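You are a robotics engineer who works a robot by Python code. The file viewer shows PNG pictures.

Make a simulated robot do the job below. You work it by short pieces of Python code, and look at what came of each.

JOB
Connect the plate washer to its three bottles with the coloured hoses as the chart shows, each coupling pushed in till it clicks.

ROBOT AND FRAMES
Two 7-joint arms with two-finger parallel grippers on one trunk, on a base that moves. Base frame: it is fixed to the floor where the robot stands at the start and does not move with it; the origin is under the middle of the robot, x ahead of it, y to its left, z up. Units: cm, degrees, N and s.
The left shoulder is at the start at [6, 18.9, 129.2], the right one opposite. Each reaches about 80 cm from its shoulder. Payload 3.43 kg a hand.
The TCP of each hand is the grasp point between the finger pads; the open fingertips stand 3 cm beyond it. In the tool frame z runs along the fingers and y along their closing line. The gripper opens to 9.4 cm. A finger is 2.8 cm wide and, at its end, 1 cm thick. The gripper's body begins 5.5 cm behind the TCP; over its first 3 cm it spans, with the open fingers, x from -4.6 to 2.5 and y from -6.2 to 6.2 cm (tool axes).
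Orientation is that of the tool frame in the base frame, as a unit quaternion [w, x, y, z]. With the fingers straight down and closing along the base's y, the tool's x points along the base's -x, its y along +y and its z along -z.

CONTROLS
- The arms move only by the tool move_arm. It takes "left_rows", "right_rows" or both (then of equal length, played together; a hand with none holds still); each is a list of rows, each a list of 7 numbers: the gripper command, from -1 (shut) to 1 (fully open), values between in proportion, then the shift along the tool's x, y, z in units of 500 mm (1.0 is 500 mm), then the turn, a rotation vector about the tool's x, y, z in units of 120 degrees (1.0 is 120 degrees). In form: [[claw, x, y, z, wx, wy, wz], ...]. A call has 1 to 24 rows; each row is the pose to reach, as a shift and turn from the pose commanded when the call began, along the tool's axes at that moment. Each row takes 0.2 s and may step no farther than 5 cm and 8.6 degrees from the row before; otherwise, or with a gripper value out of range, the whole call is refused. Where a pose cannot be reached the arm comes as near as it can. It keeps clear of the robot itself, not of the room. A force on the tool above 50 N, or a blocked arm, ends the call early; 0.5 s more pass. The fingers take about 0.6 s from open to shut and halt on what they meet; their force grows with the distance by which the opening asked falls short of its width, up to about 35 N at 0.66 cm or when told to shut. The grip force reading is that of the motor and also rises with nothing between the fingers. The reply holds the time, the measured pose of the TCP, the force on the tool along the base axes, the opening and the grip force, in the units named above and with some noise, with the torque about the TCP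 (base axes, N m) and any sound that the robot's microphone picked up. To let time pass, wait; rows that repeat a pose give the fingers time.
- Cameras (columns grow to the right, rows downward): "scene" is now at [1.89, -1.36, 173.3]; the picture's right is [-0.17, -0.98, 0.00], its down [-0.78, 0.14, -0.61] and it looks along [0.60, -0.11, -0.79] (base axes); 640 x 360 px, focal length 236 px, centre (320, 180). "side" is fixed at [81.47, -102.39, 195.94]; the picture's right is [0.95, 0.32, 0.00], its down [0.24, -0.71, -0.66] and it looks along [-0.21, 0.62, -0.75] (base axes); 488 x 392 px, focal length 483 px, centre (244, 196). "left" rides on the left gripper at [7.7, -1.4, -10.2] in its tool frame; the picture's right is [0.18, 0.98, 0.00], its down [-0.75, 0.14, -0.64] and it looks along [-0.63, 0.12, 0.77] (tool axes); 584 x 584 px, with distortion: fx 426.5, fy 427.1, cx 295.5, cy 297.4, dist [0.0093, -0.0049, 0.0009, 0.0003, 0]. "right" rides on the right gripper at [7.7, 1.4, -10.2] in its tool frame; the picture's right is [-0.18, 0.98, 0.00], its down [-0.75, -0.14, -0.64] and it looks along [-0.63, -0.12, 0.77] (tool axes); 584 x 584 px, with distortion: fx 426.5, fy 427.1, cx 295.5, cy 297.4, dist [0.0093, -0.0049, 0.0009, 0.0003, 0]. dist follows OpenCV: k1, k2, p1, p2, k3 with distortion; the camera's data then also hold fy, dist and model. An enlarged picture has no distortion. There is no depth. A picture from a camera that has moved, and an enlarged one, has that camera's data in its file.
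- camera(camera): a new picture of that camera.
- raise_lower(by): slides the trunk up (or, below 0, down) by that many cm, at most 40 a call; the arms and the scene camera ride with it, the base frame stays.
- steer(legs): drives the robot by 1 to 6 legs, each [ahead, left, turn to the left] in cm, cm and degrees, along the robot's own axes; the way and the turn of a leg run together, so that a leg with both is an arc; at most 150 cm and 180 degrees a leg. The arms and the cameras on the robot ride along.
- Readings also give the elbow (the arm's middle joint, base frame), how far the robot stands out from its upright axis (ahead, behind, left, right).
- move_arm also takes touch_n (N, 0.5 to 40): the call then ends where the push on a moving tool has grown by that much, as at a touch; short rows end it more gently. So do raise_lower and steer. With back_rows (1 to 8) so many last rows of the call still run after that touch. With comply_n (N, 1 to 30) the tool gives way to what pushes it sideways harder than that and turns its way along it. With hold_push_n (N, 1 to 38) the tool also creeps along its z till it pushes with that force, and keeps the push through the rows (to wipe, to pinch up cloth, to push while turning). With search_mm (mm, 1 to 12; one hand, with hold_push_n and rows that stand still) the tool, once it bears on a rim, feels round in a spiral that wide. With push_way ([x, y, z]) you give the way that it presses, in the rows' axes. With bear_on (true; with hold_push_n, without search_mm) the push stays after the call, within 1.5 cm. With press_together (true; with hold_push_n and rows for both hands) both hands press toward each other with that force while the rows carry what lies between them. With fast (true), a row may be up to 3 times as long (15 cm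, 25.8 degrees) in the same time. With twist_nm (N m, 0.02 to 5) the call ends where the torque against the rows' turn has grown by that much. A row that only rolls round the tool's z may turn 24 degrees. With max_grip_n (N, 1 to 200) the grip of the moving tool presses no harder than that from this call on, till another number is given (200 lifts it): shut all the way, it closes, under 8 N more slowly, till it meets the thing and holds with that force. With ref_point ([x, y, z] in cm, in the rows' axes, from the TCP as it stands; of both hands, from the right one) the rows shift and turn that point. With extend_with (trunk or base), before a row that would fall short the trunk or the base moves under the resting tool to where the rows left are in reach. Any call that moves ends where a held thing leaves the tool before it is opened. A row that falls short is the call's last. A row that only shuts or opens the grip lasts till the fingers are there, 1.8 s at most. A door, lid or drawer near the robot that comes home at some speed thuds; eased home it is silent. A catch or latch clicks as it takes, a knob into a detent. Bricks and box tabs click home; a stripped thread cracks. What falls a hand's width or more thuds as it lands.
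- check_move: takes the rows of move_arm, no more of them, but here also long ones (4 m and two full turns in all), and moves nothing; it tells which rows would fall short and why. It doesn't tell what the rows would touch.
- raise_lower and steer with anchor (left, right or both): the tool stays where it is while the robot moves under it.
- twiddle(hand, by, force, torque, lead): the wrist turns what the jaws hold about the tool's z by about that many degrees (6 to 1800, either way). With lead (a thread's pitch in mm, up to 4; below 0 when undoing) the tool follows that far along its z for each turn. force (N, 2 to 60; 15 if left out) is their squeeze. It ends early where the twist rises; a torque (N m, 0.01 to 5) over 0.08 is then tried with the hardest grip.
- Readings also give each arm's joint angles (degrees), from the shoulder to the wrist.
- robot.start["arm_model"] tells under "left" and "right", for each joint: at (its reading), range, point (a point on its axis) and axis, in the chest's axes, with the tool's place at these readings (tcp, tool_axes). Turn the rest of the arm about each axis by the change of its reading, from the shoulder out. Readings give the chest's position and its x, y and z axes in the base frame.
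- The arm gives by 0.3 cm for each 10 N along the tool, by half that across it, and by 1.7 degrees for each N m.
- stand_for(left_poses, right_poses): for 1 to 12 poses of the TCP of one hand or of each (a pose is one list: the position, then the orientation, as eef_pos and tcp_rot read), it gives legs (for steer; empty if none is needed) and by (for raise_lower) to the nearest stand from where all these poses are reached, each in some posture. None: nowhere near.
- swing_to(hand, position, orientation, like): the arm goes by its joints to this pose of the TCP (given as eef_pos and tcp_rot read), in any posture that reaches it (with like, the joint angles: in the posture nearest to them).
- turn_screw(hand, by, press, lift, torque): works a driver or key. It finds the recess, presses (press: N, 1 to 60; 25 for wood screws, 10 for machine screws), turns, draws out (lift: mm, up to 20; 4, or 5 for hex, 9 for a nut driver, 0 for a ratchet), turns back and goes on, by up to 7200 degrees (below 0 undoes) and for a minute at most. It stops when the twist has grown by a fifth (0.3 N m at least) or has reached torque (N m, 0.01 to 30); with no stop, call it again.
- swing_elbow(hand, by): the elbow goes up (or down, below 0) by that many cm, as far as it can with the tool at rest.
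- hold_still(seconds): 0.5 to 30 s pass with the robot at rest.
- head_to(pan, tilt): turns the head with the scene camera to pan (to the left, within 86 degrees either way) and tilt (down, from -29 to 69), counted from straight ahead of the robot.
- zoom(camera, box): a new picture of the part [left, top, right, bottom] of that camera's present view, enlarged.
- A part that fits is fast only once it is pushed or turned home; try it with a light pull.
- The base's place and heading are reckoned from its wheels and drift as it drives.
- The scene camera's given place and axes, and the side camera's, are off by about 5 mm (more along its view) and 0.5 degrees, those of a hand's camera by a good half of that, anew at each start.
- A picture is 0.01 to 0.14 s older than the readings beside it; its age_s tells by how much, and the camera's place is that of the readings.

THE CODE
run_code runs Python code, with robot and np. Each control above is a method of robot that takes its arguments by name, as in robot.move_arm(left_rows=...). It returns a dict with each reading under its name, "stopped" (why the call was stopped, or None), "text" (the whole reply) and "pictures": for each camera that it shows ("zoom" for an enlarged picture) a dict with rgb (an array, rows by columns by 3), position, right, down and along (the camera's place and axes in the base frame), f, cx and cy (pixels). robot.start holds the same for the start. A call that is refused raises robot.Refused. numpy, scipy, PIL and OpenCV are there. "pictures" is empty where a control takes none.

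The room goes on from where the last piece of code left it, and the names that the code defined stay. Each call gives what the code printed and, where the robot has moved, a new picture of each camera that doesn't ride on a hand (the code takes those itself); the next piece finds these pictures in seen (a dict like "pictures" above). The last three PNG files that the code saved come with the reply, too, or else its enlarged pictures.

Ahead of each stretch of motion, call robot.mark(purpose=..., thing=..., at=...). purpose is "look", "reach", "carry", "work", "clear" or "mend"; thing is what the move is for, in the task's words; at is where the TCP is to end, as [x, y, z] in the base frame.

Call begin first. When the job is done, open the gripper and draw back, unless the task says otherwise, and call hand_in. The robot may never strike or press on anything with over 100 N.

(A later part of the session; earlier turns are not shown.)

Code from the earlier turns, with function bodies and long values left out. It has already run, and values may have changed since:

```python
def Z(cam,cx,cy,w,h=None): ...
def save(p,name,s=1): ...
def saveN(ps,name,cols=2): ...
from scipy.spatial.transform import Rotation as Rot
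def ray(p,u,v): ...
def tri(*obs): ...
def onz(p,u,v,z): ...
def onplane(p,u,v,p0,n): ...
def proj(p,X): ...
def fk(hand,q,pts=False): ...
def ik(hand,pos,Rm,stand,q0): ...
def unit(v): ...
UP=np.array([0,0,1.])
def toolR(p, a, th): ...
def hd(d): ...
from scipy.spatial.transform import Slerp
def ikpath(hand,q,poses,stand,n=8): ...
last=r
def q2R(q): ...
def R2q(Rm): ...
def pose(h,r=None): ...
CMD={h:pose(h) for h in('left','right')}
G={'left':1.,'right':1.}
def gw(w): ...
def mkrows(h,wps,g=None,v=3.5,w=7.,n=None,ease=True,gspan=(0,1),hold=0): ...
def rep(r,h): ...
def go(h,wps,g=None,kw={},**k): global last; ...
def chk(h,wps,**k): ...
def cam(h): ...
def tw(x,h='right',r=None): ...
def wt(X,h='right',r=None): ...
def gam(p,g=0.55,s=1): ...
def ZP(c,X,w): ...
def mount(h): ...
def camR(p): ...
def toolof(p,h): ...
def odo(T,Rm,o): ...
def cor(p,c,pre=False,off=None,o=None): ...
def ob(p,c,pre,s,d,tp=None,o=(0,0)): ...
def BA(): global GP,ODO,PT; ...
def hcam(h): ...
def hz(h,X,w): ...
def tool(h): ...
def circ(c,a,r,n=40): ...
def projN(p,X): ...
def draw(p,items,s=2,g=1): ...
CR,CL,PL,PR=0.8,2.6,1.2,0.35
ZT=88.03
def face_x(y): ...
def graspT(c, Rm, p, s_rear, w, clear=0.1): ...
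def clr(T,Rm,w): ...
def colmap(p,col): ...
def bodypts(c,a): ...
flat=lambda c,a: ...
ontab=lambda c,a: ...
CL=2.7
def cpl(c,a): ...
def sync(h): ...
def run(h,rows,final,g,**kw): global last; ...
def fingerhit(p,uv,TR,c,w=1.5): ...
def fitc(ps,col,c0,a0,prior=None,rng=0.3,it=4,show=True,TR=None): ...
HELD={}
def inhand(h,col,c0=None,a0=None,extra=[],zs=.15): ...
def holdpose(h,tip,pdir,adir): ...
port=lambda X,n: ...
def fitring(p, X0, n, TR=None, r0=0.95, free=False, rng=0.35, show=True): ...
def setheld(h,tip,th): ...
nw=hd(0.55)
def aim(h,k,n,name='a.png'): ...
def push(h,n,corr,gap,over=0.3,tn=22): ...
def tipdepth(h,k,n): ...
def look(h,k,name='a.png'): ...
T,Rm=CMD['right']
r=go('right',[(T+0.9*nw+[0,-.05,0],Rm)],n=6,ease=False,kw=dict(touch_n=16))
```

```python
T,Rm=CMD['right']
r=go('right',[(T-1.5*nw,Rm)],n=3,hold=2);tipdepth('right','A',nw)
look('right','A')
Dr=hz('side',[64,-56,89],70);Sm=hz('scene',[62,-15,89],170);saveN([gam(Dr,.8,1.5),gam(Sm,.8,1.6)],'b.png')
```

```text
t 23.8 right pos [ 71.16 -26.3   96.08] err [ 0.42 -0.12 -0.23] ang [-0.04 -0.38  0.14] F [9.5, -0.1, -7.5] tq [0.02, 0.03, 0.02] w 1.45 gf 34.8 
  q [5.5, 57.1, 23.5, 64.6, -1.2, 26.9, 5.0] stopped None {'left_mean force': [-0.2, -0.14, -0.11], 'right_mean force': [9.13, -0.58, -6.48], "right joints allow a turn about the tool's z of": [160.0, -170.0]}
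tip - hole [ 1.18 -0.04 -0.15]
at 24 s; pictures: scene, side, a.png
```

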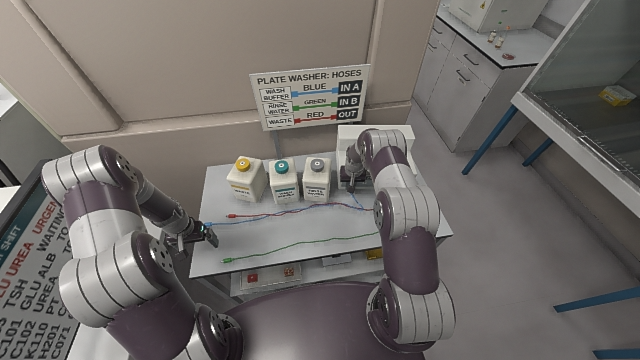

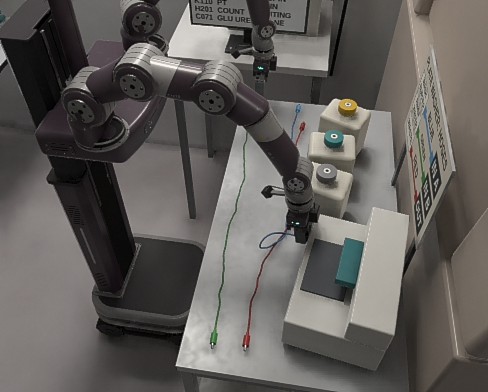

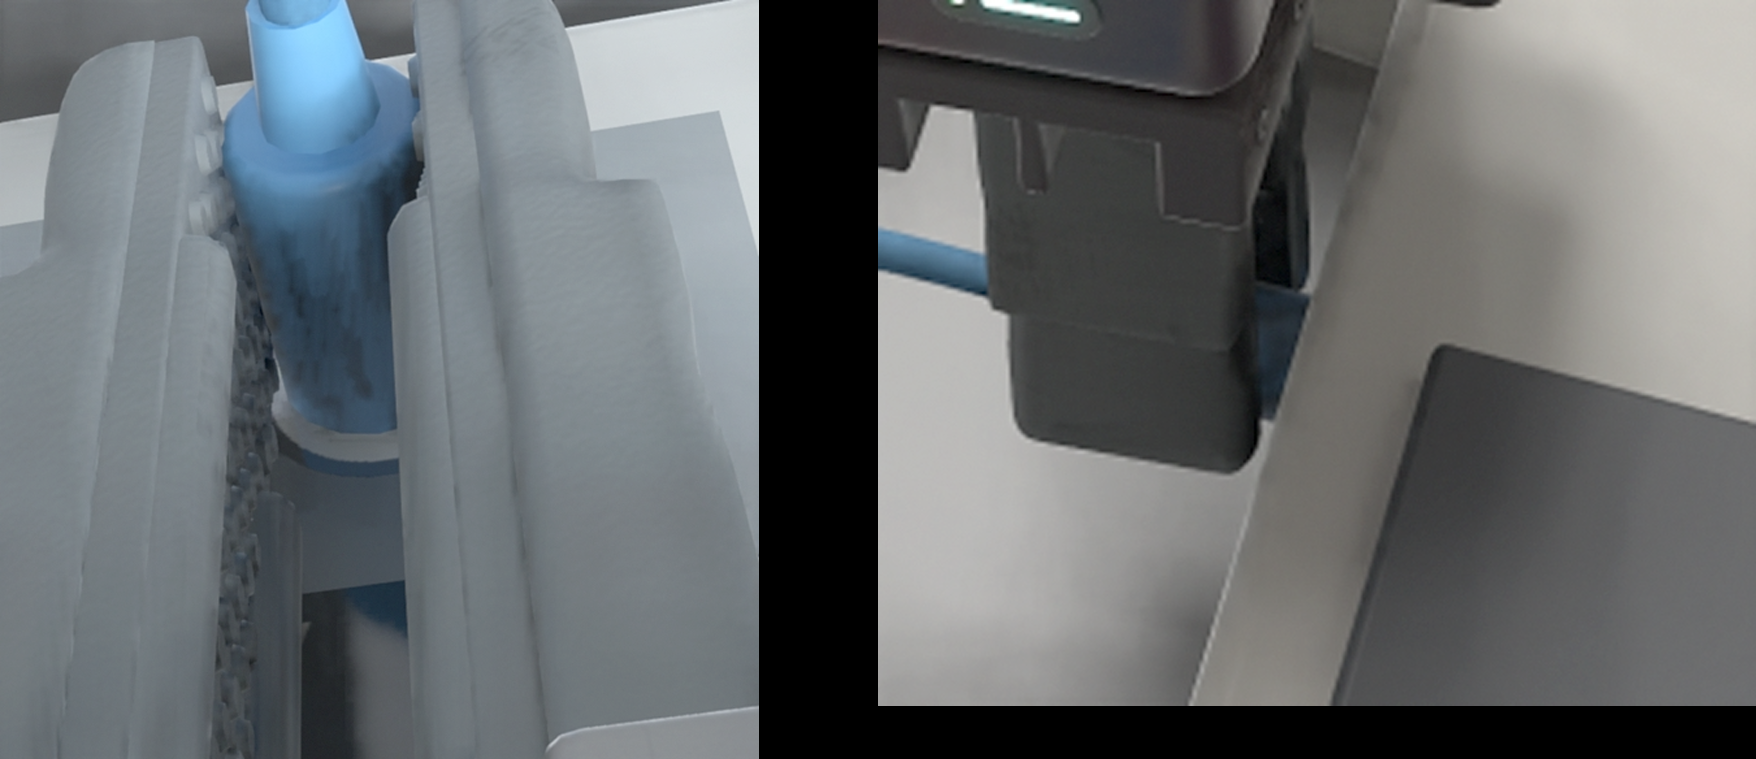

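```python
def run2(lr,rr,lf,rf,gl,gr,**kw):
    global last
    n=max(len(lr),len(rr));lr=lr+[lr[-1]]*(n-len(lr));rr=rr+[rr[-1]]*(n-len(rr))
    r=robot.move_arm(left_rows=lr,right_rows=rr,**kw);last=r
    for h,f,g in[('left',lf,gl),('right',rf,gr)]:
        G[h]=g;CMD[h]=f;rep(r,h)
        if r['stopped']:CMD[h]=pose(h,r)
    return r
def go2(lw,rw,gl=None,gr=None,kw={},check=False,**k):
    n=max(len(mkrows('left',lw,gl,**k)),len(mkrows('right',rw,gr,**k)));k['n']=n
    lr,rr=mkrows('left',lw,gl,**k),mkrows('right',rw,gr,**k)
    if check:
        n=max(len(lr),len(rr));print(n,robot.check_move(left_rows=lr+[lr[-1]]*(n-len(lr)),right_rows=rr+[rr[-1]]*(n-len(rr)))['text']);return
    return run2(lr,rr,lw[-1],rw[-1],G['left'] if gl is None else gl,G['right'] if gr is None else gr,**kw)
def grasp_pose(c,a,th,w=2.8,clear=.08):
    p=unit([a[0],a[1],0]);Rm=toolR(p,-UP,th);return graspT([c[0],c[1],ZT+CR],Rm,p,0.98-2.8*np.cos(np.radians(th)),w,clear)[0],Rm
T,Rm=CMD['right']
robot.mark(purpose='clear',thing='blue hose coupling in IN A',at=(T+[-1,0,5]).tolist())
go('right',[(T+.35*nw,Rm)],g=gw(3.2),n=2,gspan=(0,.5))
T,Rm=CMD['right']
cgR,agR=PT['gR mid'],hd(-78.5);cgL,agL=PT['gL mid'],hd(102)
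TR_,RR_=grasp_pose(cgR,agR,14);TL_,RL_=grasp_pose(cgL,agL,27)
Rmid=Slerp([0,1],Rot.from_matrix([Rm,RR_]))(.6).as_matrix()
rw=[(T+[-.4,0,3],Rm),(np.array([63,-45,100]),Rmid),(TR_+3*UP,RR_)];lw=[(TL_+3*UP,RL_)]
go2(lw,rw,gw(3.2),gw(3.2),check=True)
robot.mark(purpose='reach',thing='green hose couplings',at=TR_.tolist())
go2(lw,rw,gw(3.2),gw(3.2))
tabp=lambda c,a:[(a[2]-.07)/.06,(c[2]-88.88)/.15]
pl=hz('left',cgL,220);pr=hz('right',cgR,220)
cgL,agL=fitc([pl],'g',cgL,agL,tabp);cgR,agR=fitc([pr],'g',cgR,agR,tabp)
saveN([draw(pl,cpl(cgL,agL),1.3),draw(pr,cpl(cgR,agR),1.3)],'a.png')
saveN([gam(hz('scene',PT['A']-[4,0,0],70),.8,1.5),gam(hz('side',PT['A']-[4,0,0],70),.8,1.4)],'b.png')
```

```text
t 25.0 right pos [ 71.1  -26.34  96.35] err [ 0.01 -0.16  0.04] ang [-0.15 -0.27  0.01] F [-0.8, -0.7, -0.4] tq [0.01, -0.03, 0.01] w 3.24 gf 0.1 
  q [5.5, 57.5, 23.1, 64.0, -1.2, 27.7, 4.9] stopped None {"right joints allow a turn about the tool's z of": [160.0, -170.0]}
17 every row is in reach
t 29.4 left pos [41.53 18.11 94.62] err [-0.36 -0.01  0.2 ] ang [ 0.02  0.23 -0.09] F [-0.5, 0.1, 0.4] tq [0.0, -0.01, 0.03] w 3.2 gf 0.0 
  q [-6.0, 15.0, 85.0, 63.9, -55.7, 32.9, 149.6] stopped None {"left joints allow a turn about the tool's z of": [360.0, -30.0], "right joints allow a turn about the tool's z of": [100.0, -260.0]}
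t 29.4 right pos [ 58.49 -56.8   94.27] err [ 0.16 -0.07 -0.09] ang [ 0.3  -0.19  0.06] F [0.3, -0.1, 1.0] tq [-0.01, 0.0, -0.02] w 3.24 gf 0.0 
  q [40.5, 49.8, 34.3, 70.6, -33.0, 18.6, 78.9] stopped None {"left joints allow a turn about the tool's z of": [360.0, -30.0], "right joints allow a turn about the tool's z of": [100.0, -260.0]}
fit [41.53 19.83 88.53] [-0.22  0.98  0.03] yaw 102.6 pitch 1.8 n [108] rms 0.34
fit [ 58.65 -58.07  88.59] [ 0.22 -0.98  0.02] yaw -77.4 pitch 1.2 n [110] rms 0.27
at 29 s; pictures: scene, side, a.png, b.png
```

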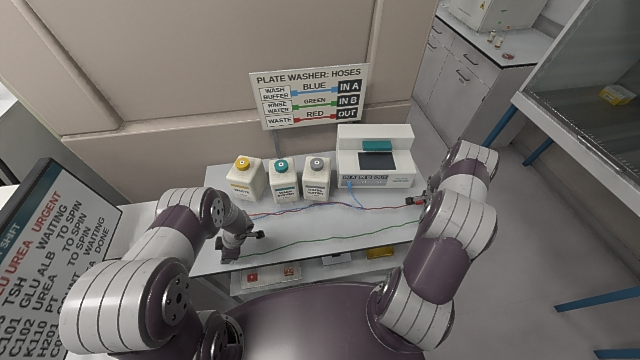

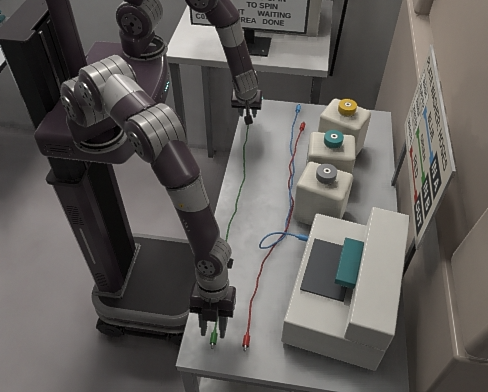

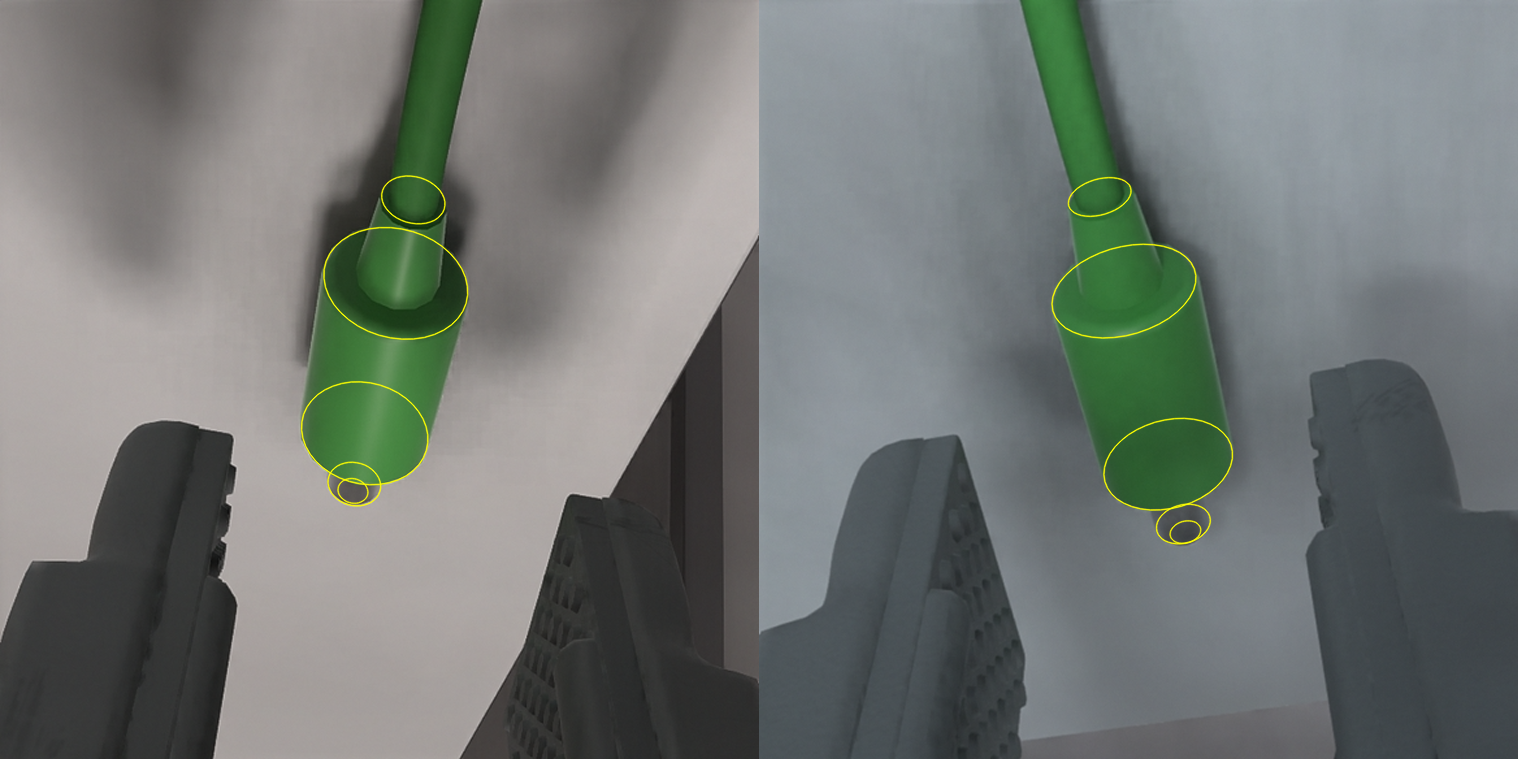

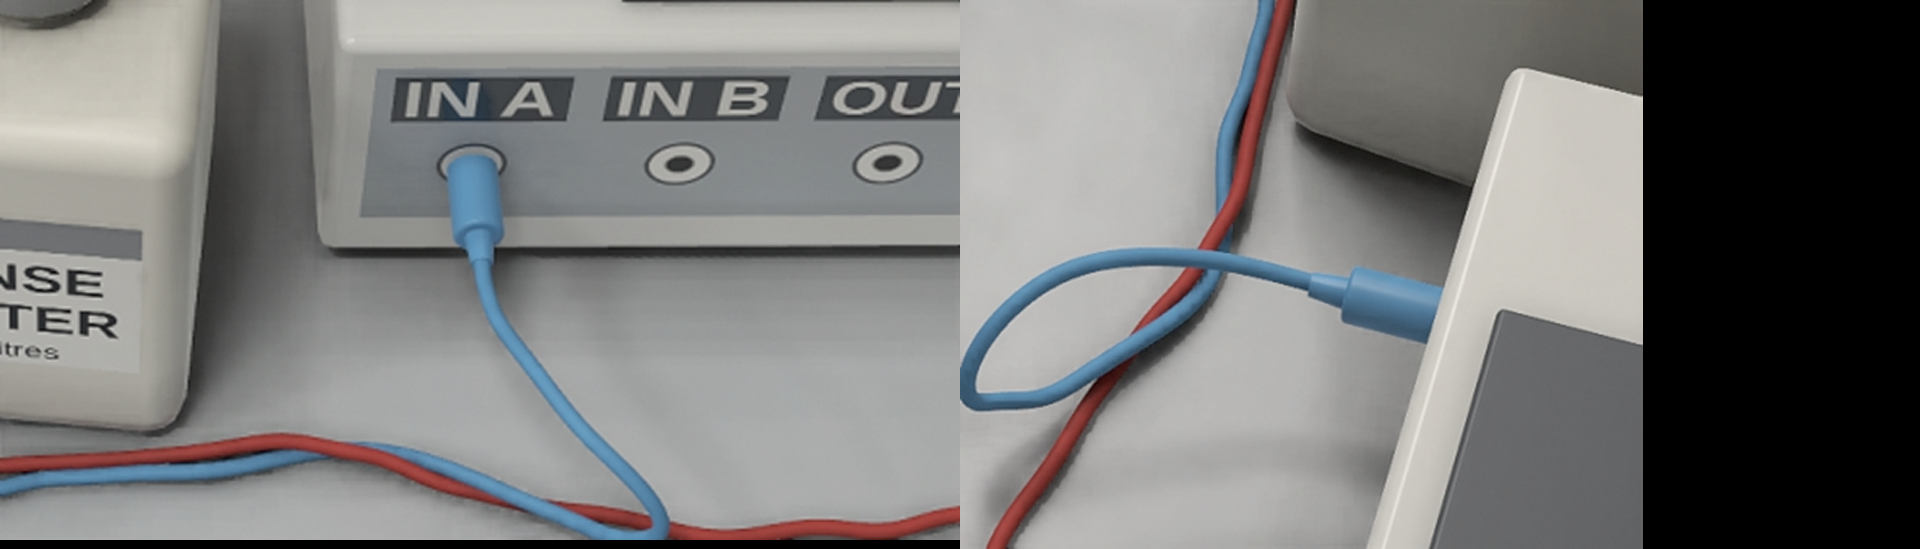

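```python
def atz(p,c,z):v=c-p['position'];return p['position']+v*(z-p['position'][2])/v[2]
def grasp_rows(h,p,c,a,th,w=2.8,z=88.8):
    sync(h);c=atz(p,c,z);F=grasp_pose(c,a,th,w,0.08)
    rows=mkrows(h,[F],gw(w),n=4);rows+=[rows[-1],[-1]+rows[-1][1:]]
    return rows,F,c
lr,lf,cl=grasp_rows('left',pl,cgL,agL,26);rr,rf,cr=grasp_rows('right',pr,cgR,agR,13)
run2(lr,rr,lf,rf,-1,-1,max_grip_n=200)
pl,cl,al=inhand('left','g',cl,agL,zs=.05);pr,cr,ar=inhand('right','g',cr,agR,zs=.05)
saveN([draw(pl,cpl(cl,al),1.3),draw(pr,cpl(cr,ar),1.3)],'a.png')
saveN([draw(hz('side',cl,40),cpl(cl,al),1.6,.7),draw(hz('side',cr,40),cpl(cr,ar),1.6,.7)],'b.png')
```

```text
t 31.4 left pos [41.99 18.37 91.49] err [0.03 0.39 0.07] ang [0.31 0.05 0.32] F [-0.6, 0.5, -0.5] tq [0.0, 0.0, 0.02] w 1.42 gf 35.0 
  q [-5.3, 22.6, 85.5, 57.1, -56.9, 31.5, 151.6] stopped None {'left_mean force': [0.1, 0.34, -0.19], 'right_mean force': [0.0, 0.07, 0.06], "left joints allow a turn about the tool's z of": [360.0, -20.0], "right joints allow a turn about the tool's z of": [100.0, -260.0]}
t 31.4 right pos [ 58.25 -56.63  91.51] err [-0.15  0.23  0.16] ang [ 0.03 -0.12 -0.11] F [0.2, 0.8, -0.5] tq [0.01, 0.02, 0.03] w 1.44 gf 34.9 
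  q [40.6, 54.4, 34.4, 67.5, -33.5, 17.2, 78.6] stopped None {'left_mean force': [0.1, 0.34, -0.19], 'right_mean force': [0.0, 0.07, 0.06], "left joints allow a turn about the tool's z of": [360.0, -20.0], "right joints allow a turn about the tool's z of": [100.0, -260.0]}
fit [41.87 19.68 88.88] [-0.22  0.98 -0.01] yaw 102.7 pitch -0.4 n [30] rms 0.25
 in tool (array([-0.31,  0.01,  3.01]), array([-0.89, -0.  ,  0.45])) theta 26.7 tip [-2.59  0.01  4.15]
fit [ 58.6  -57.85  88.74] [ 0.22 -0.98  0.01] yaw -77.5 pitch 0.7 n [29] rms 0.28
 in tool (array([-0.65, -0.01,  2.91]), array([-0.98,  0.  ,  0.22])) theta 12.5 tip [-3.14 -0.    3.47]
at 31 s; pictures: scene, side, a.png, b.png
```

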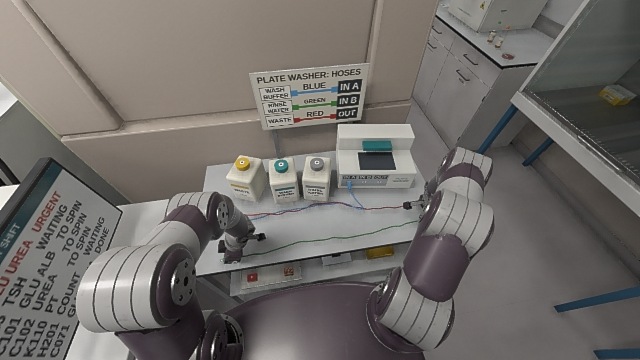

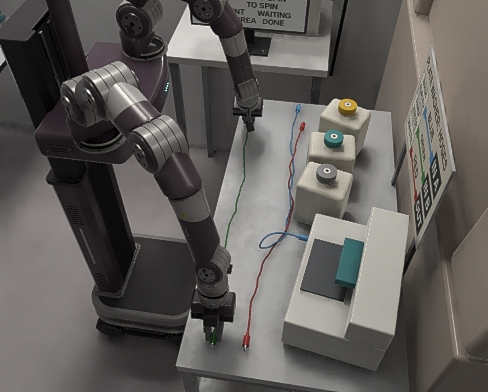

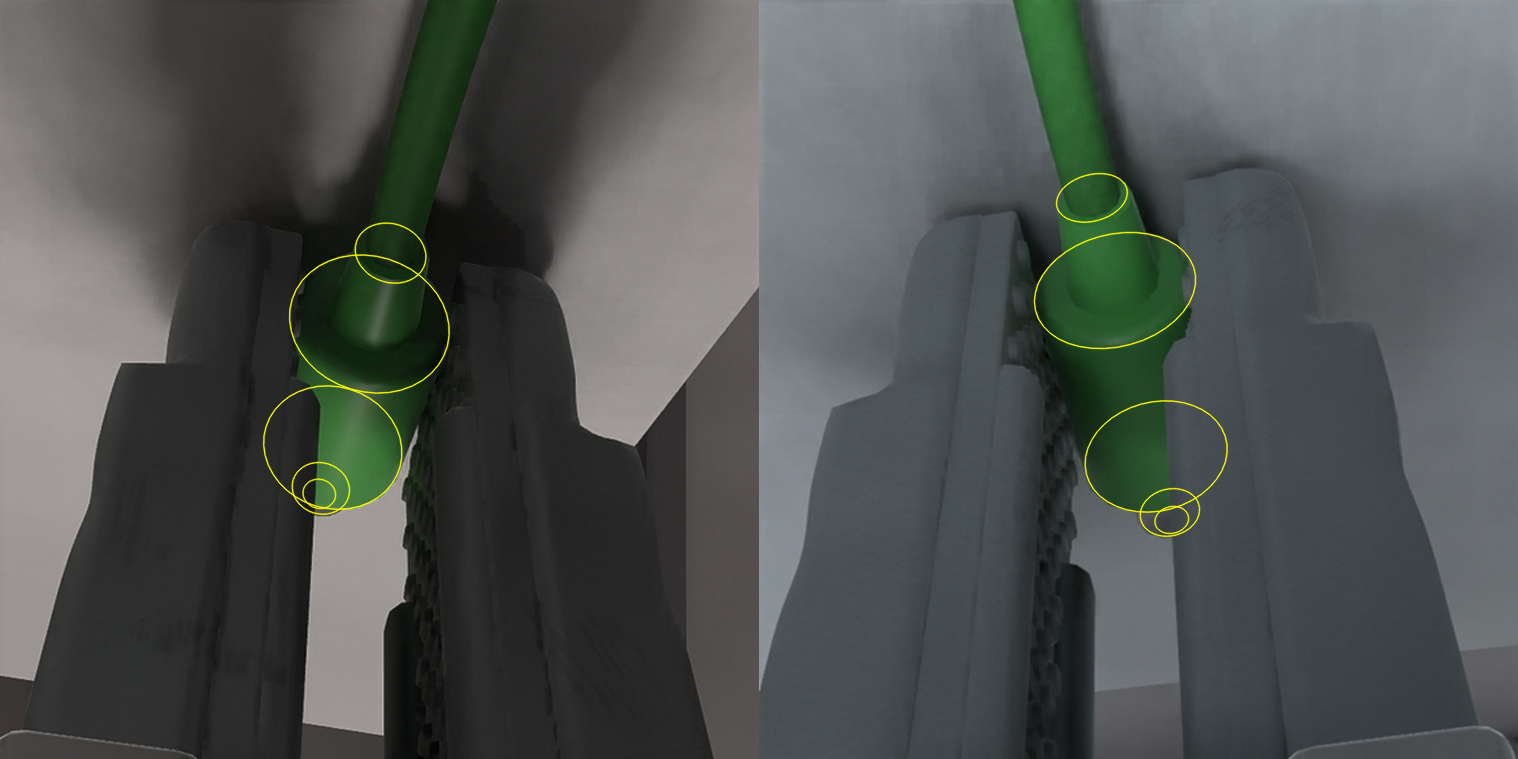

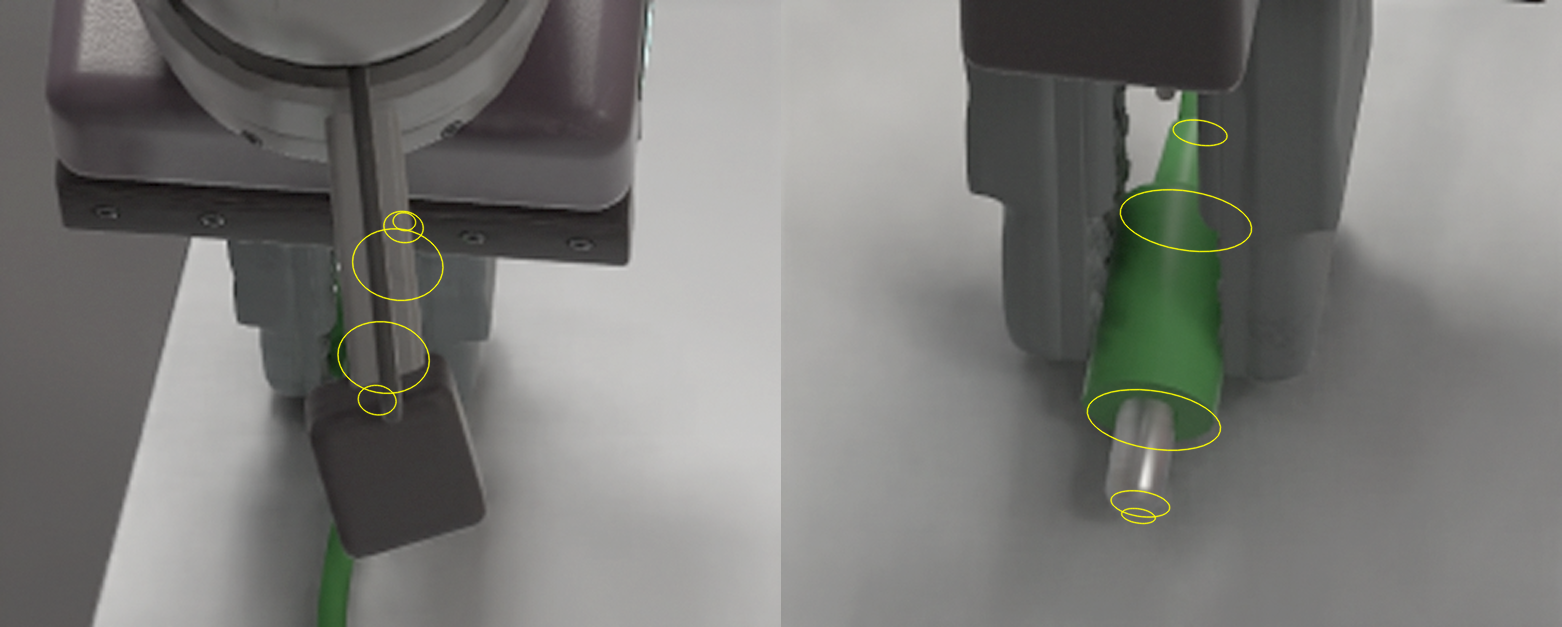

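```python
def tippose(h,tip,Rm):ci,ai=HELD[h];return np.array(tip,float)-Rm@(ci+ai*(CL/2+PL)),Rm
def sl(R0,R1,s):return Slerp([0,1],Rot.from_matrix([R0,R1]))(s).as_matrix()
yawL=-50
FL_=holdpose('left',PT['rinse']+2.5*UP,-UP,hd(yawL));R0=CMD['left'][1]
lw=[tippose('left',[44,20,95],sl(R0,FL_[1],.12)),tippose('left',[57,4,107],sl(R0,FL_[1],.58)),tippose('left',[69.5,-10.5,110.5],sl(R0,FL_[1],.93)),FL_]
FR_=holdpose('right',PT['B']-2.2*nw,nw,-UP);R0=CMD['right'][1]
rw=[tippose('right',[60,-59,92.5],sl(R0,FR_[1],.1)),tippose('right',[65.5,-44,96.5],sl(R0,FR_[1],.6)),tippose('right',[69.3,-34.5,95],sl(R0,FR_[1],.93)),FR_]
go2(lw,rw,check=True)
```

```text
19 every row is in reach
at 31 s; pictures: scene, side
```

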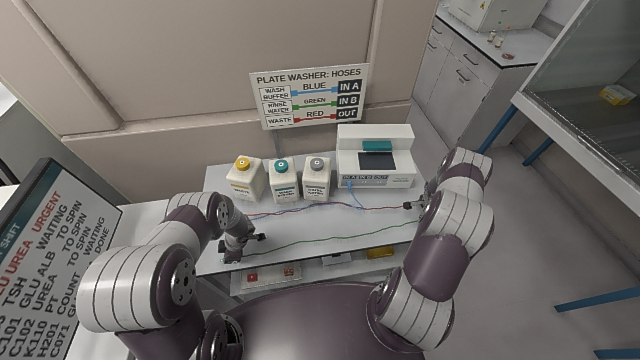

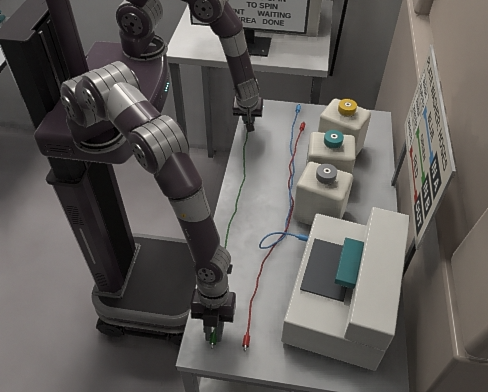

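```python
robot.mark(purpose='carry',thing='green hose to IN B and the rinse water bottle',at=FR_[0].tolist())
go2(lw,rw)
def view(h,k,n,col,name):
    p,c,a=inhand(h,col,zs=.05);TR=tool(h);tip=c+a*(CL/2+PL)
    pz=hz(h,PT[k],100);X,r=fitring(pz,PT[k],n,TR,r0=.943,free=True)
    p=hz(h,(c+PT[k])/2,230);d=hz('side',tip+[0,0,2],56)
    T,Rm=TR;marks=[(T+Rm@x,Rm[:,1],.06) for x in[(.7,-4.81,-8.93),(2.35,-4.71,-5.62),(-2.35,-4.71,-5.62),(2.48,-3.93,-6.51),(2.48,3.93,-6.51)]]
    saveN([draw(p,cpl(c,a)+[(X,n,r)],1.4,.7),draw(d,cpl(c,a)+[(X,n,r)]+marks,2.1,.6)],name)
    print('tip-hole',tip-X);return X,p,d
Xr,pr,dr=view('right','B',nw,'g','a.png');Xl,pl,dl=view('left','rinse',UP,'g','b.png')
```

```text
t 35.7 left pos [ 71.72 -10.3  112.89] err [-0.07  0.35  0.19] ang [ 0.09 -0.26  0.61] F [0.4, -0.8, -0.5] tq [0.01, 0.03, 0.03] w 1.41 gf 35.5 
  q [-14.1, 31.0, 64.0, 37.0, 97.9, 40.0, 55.2] stopped None {"left joints allow a turn about the tool's z of": [240.0, -130.0], "right joints allow a turn about the tool's z of": [180.0, -160.0]}
t 35.7 right pos [ 67.15 -32.42  96.42] err [-0.16  0.39 -0.05] ang [-0.16 -0.04 -0.07] F [-0.3, 0.2, 0.2] tq [-0.03, -0.02, -0.01] w 1.44 gf 35.0 
  q [13.2, 55.8, 12.2, 90.4, 4.7, 8.8, -8.2] stopped None {"left joints allow a turn about the tool's z of": [240.0, -130.0], "right joints allow a turn about the tool's z of": [180.0, -160.0]}
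fit [ 68.3  -32.5   93.81] [ 1.    0.01 -0.01] yaw 0.5 pitch -0.4 n [29] rms 0.29
 in tool (array([-0.65, -0.01,  2.91]), array([-0.97, -0.  ,  0.23])) theta 13.0 tip [-3.14 -0.01  3.49]
ring [ 73.32 -32.71  93.78] r 0.940 n 44 med 0.000
tip-hole [-2.47  0.23  0.02]
fit [ 73.34 -12.34 111.15] [-0.02  0.03 -1.  ] yaw 123.2 pitch -87.7 n [25] rms 0.26
 in tool (array([-0.32,  0.03,  3.  ]), array([-0.91, -0.  ,  0.41])) theta 24.3 tip [-2.64  0.03  4.05]
ring [ 73.38 -12.72 106.02] r 0.937 n 39 med 0.000
tip-hole [-0.1   0.47  2.58]
at 36 s; pictures: scene, side
```

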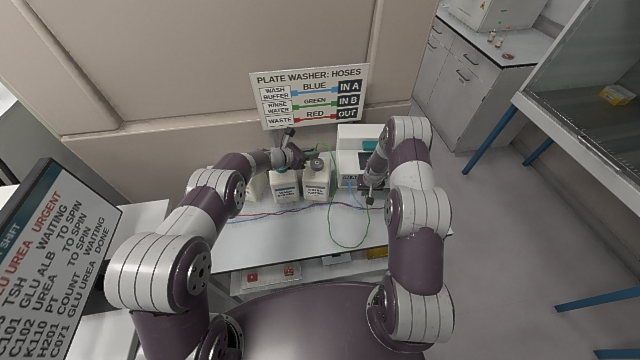

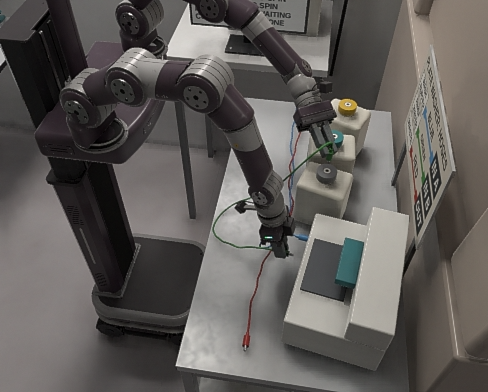

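View /workdir/runs/start0/a.png

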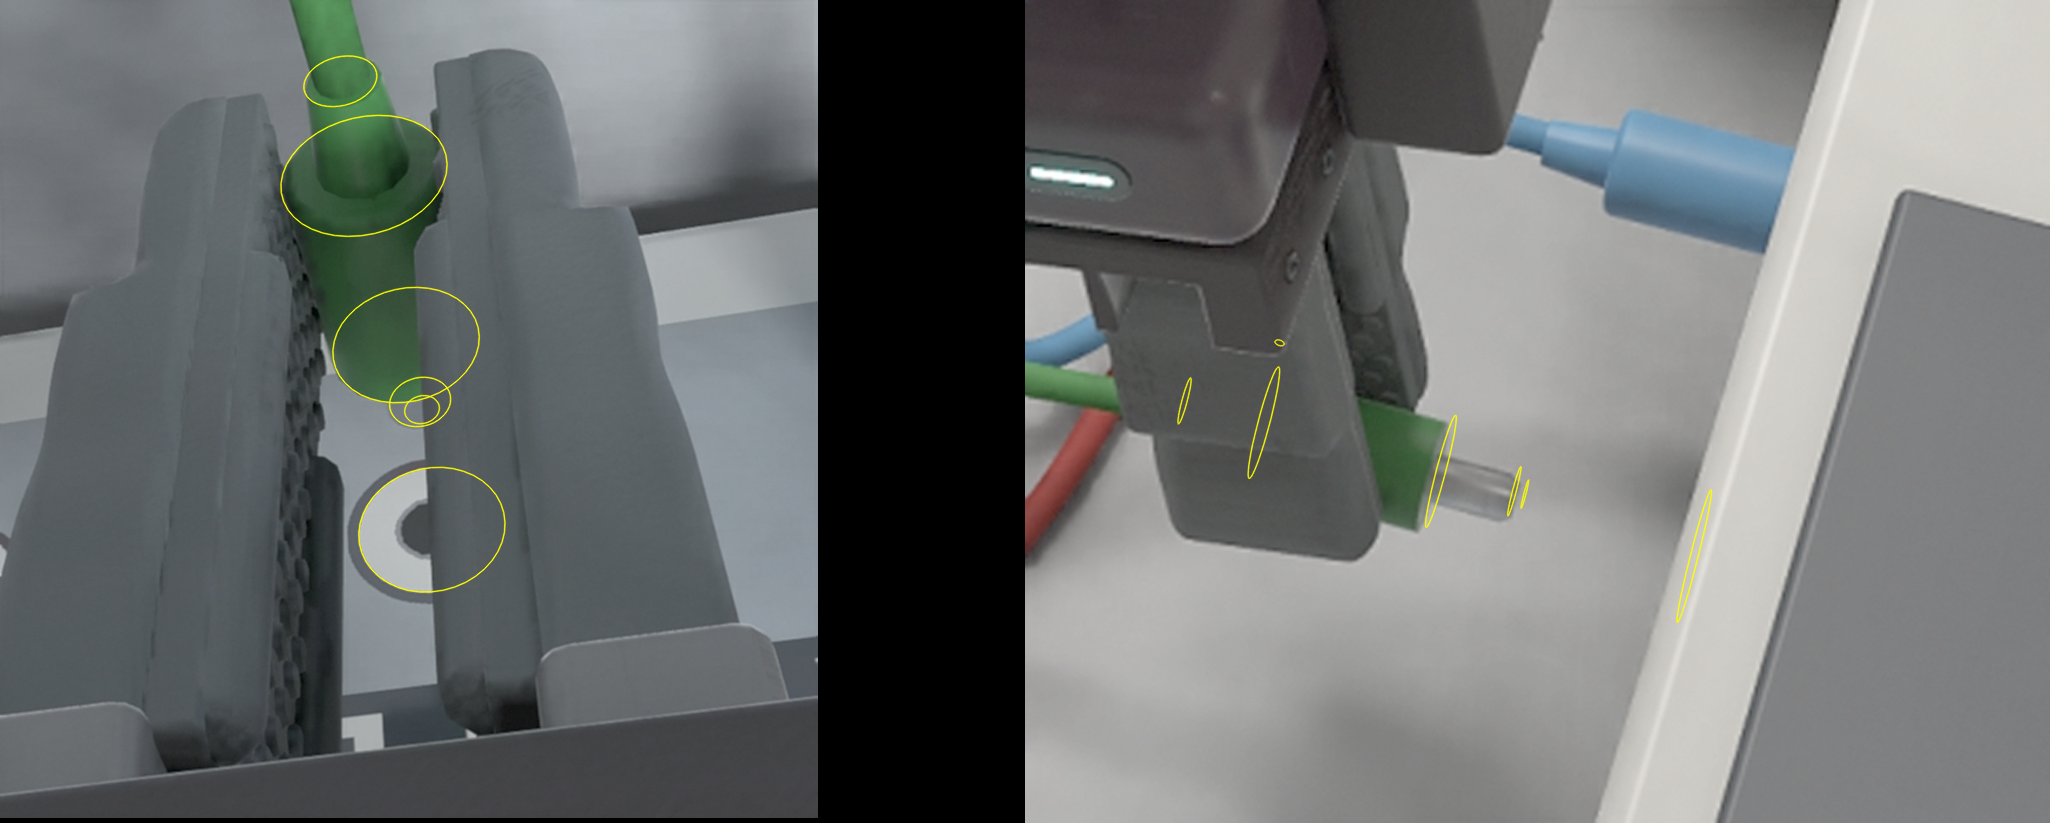

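View /workdir/runs/start0/b.png

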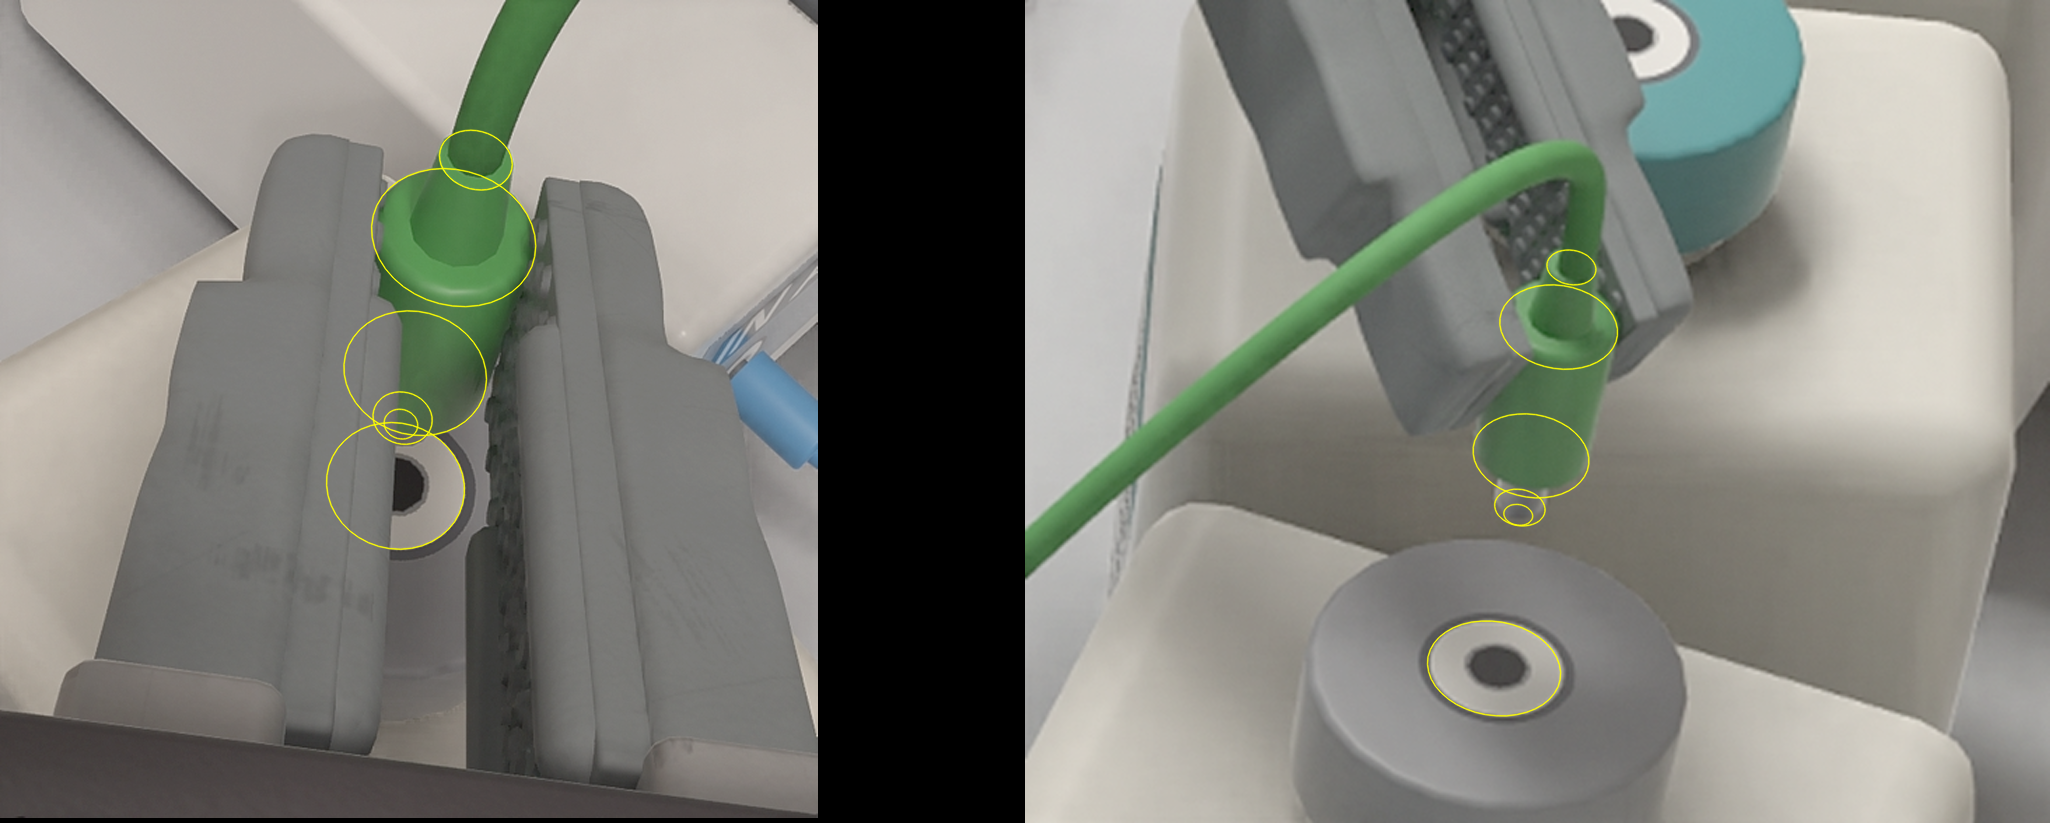

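```python
setheld('right',[-3.03,-0.03,3.37],12.5)
inhand('left','g',extra=[dl],zs=.15)
sync('left');sync('right')
FL_=holdpose('left',(Xl+PT['rinse'])/2+0.5*UP,-UP,hd(yawL));FR_=holdpose('right',Xr-0.35*nw,nw,-UP)
go2([FL_],[FR_],v=0.7)
X,p,d=aim('right','B',nw,'a.png');X,p,d=aim('left','rinse',UP,'b.png')
```

```text
fit [ 73.3  -12.28 111.26] [-0.02  0.03 -1.  ] yaw 122.8 pitch -88.2 n [25, 57] rms 0.34
 in tool (array([-0.25,  0.02,  2.89]), array([-0.91, -0.  ,  0.42])) theta 24.8 tip [-2.57  0.02  3.96]
t 37.2 left pos [ 71.83 -10.61 110.47] err [ 0.03  0.12 -0.04] ang [ 0.06  0.44 -0.05] F [-0.6, 0.1, 1.5] tq [0.01, 0.01, 0.03] w 1.41 gf 35.5 
  q [-14.1, 35.5, 64.8, 33.5, 101.2, 41.8, 51.7] stopped None {"left joints allow a turn about the tool's z of": [240.0, -140.0], "right joints allow a turn about the tool's z of": [180.0, -160.0]}
t 37.2 right pos [ 69.55 -32.99  96.16] err [ 0.27 -0.27 -0.25] ang [-0.16 -0.02 -0.11] F [-0.3, -0.5, 0.0] tq [-0.03, 0.04, -0.01] w 1.44 gf 34.8 
  q [13.6, 59.1, 10.1, 85.0, 3.6, 13.1, -7.4] stopped None {"left joints allow a turn about the tool's z of": [240.0, -140.0], "right joints allow a turn about the tool's z of": [180.0, -160.0]}
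ring [ 73.32 -32.87  93.51] r 0.943 n 26 med 0.000
tip-hole (hand cam) [-0.42 -0.21  0.09]  by readings [-0.08 -0.23 -0.24]
ring [ 73.62 -12.79 106.02] r 0.943 n 16 med 0.001
tip-hole (hand cam) [-0.07  0.14  0.56]  by readings [-0.02  0.06  0.45]
at 37 s; pictures: scene, side, a.png, b.png
```

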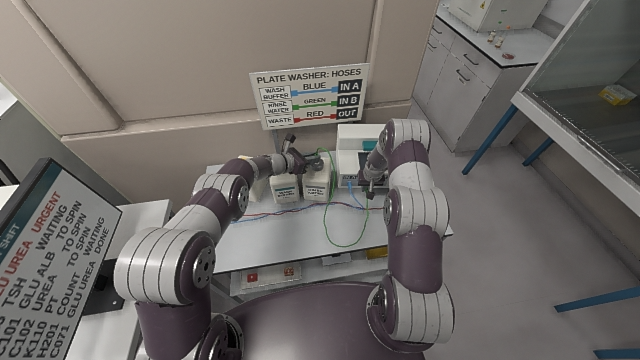

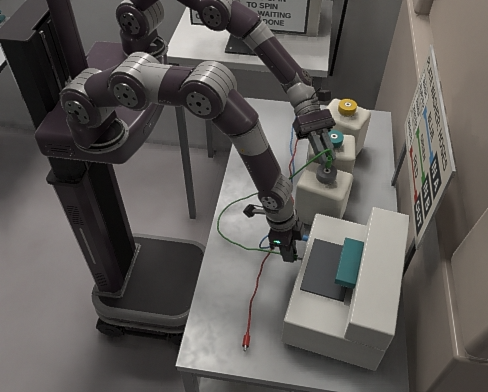

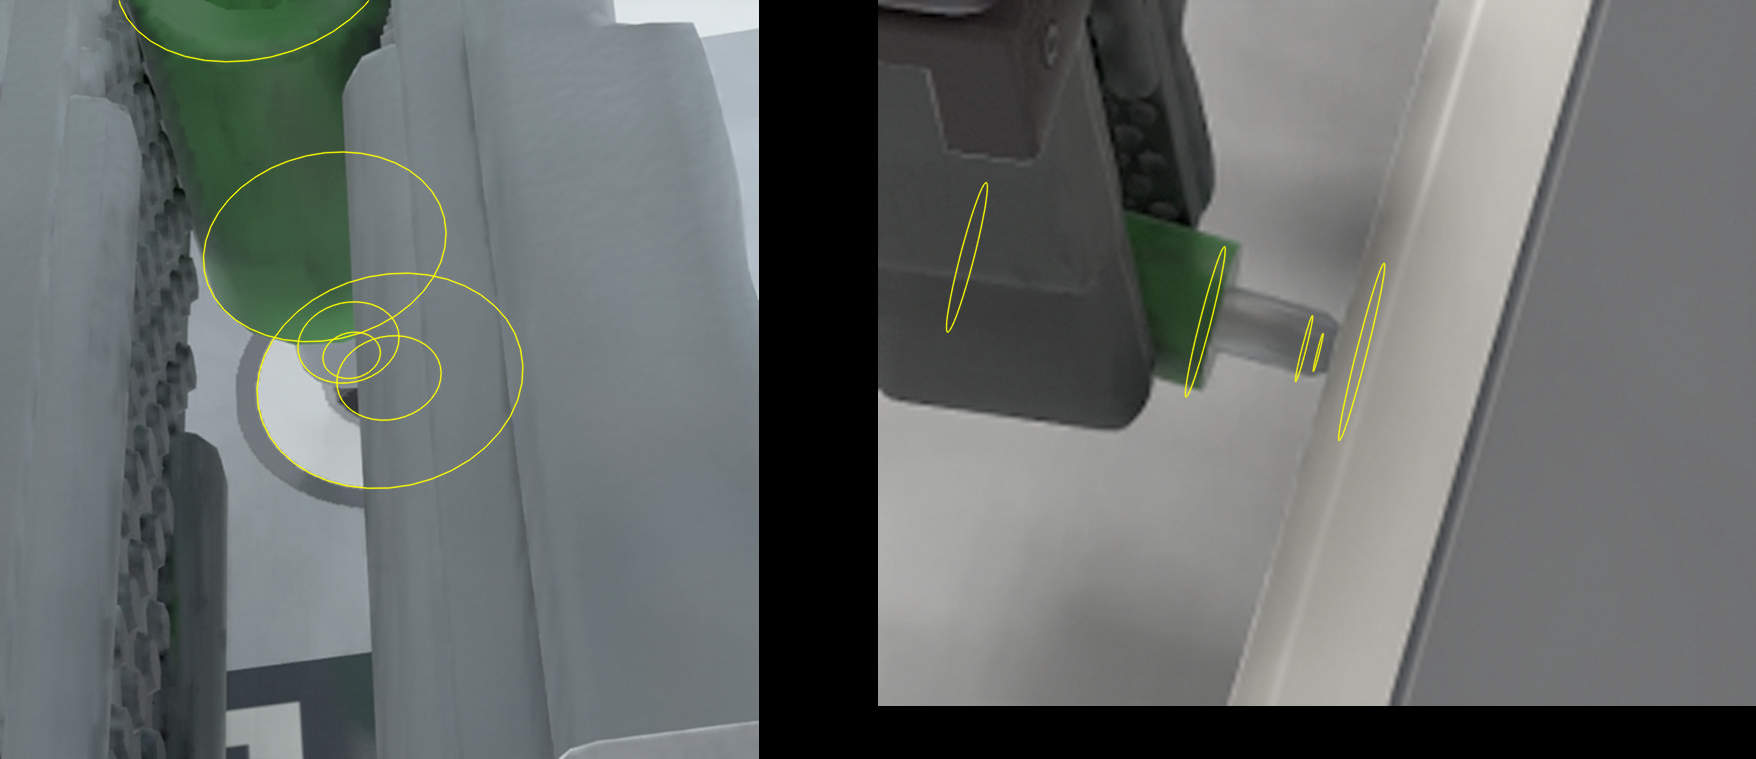

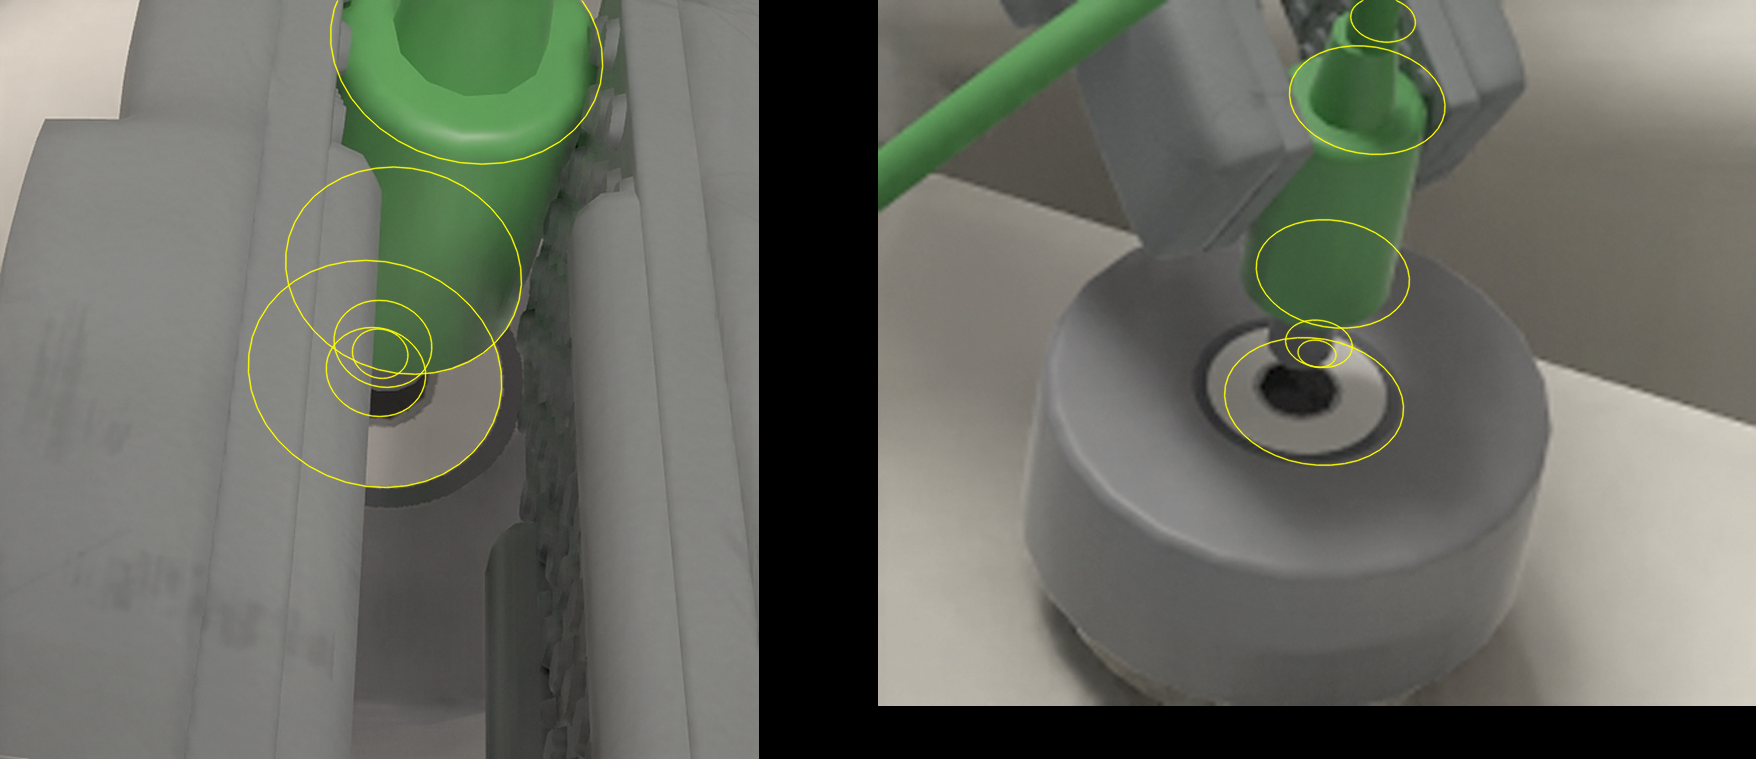

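```python
def push(h,n,corr,gap,over=1.1,tn=24):
    T,Rm=CMD[h];corr=np.array(corr,float);ds=np.linspace(0,gap+PL+over,12)
    rows=[[-1]+(Rm.T@(corr+n*s)/50).tolist()+[0,0,0] for s in ds]
    return run(h,rows,(T+corr+n*ds[-1],Rm),-1,touch_n=tn)
robot.mark(purpose='work',thing='green hose coupling into IN B',at=holdpose('right',PT['B']+1.2*nw,nw,-UP)[0].tolist())
r=push('right',nw,[0,.2,.08],0.24);tipdepth('right','B',nw)
look('right','B')
```

```text
t 39.9 right pos [ 71.04 -32.78  96.35] err [-0.78 -0.28 -0.14] ang [-0.18  1.25  0.01] F [-17.8, -2.4, 0.7] tq [-0.02, 0.36, -0.04] w 1.44 gf 35.1 
  q [13.1, 63.3, 7.4, 78.5, 1.5, 19.6, -5.0] stopped None {"right joints allow a turn about the tool's z of": [180.0, -170.0], 'heard': 'snap'}
tip - hole [ 1.35  0.   -0.12]
at 40 s; pictures: scene, side, a.png
```

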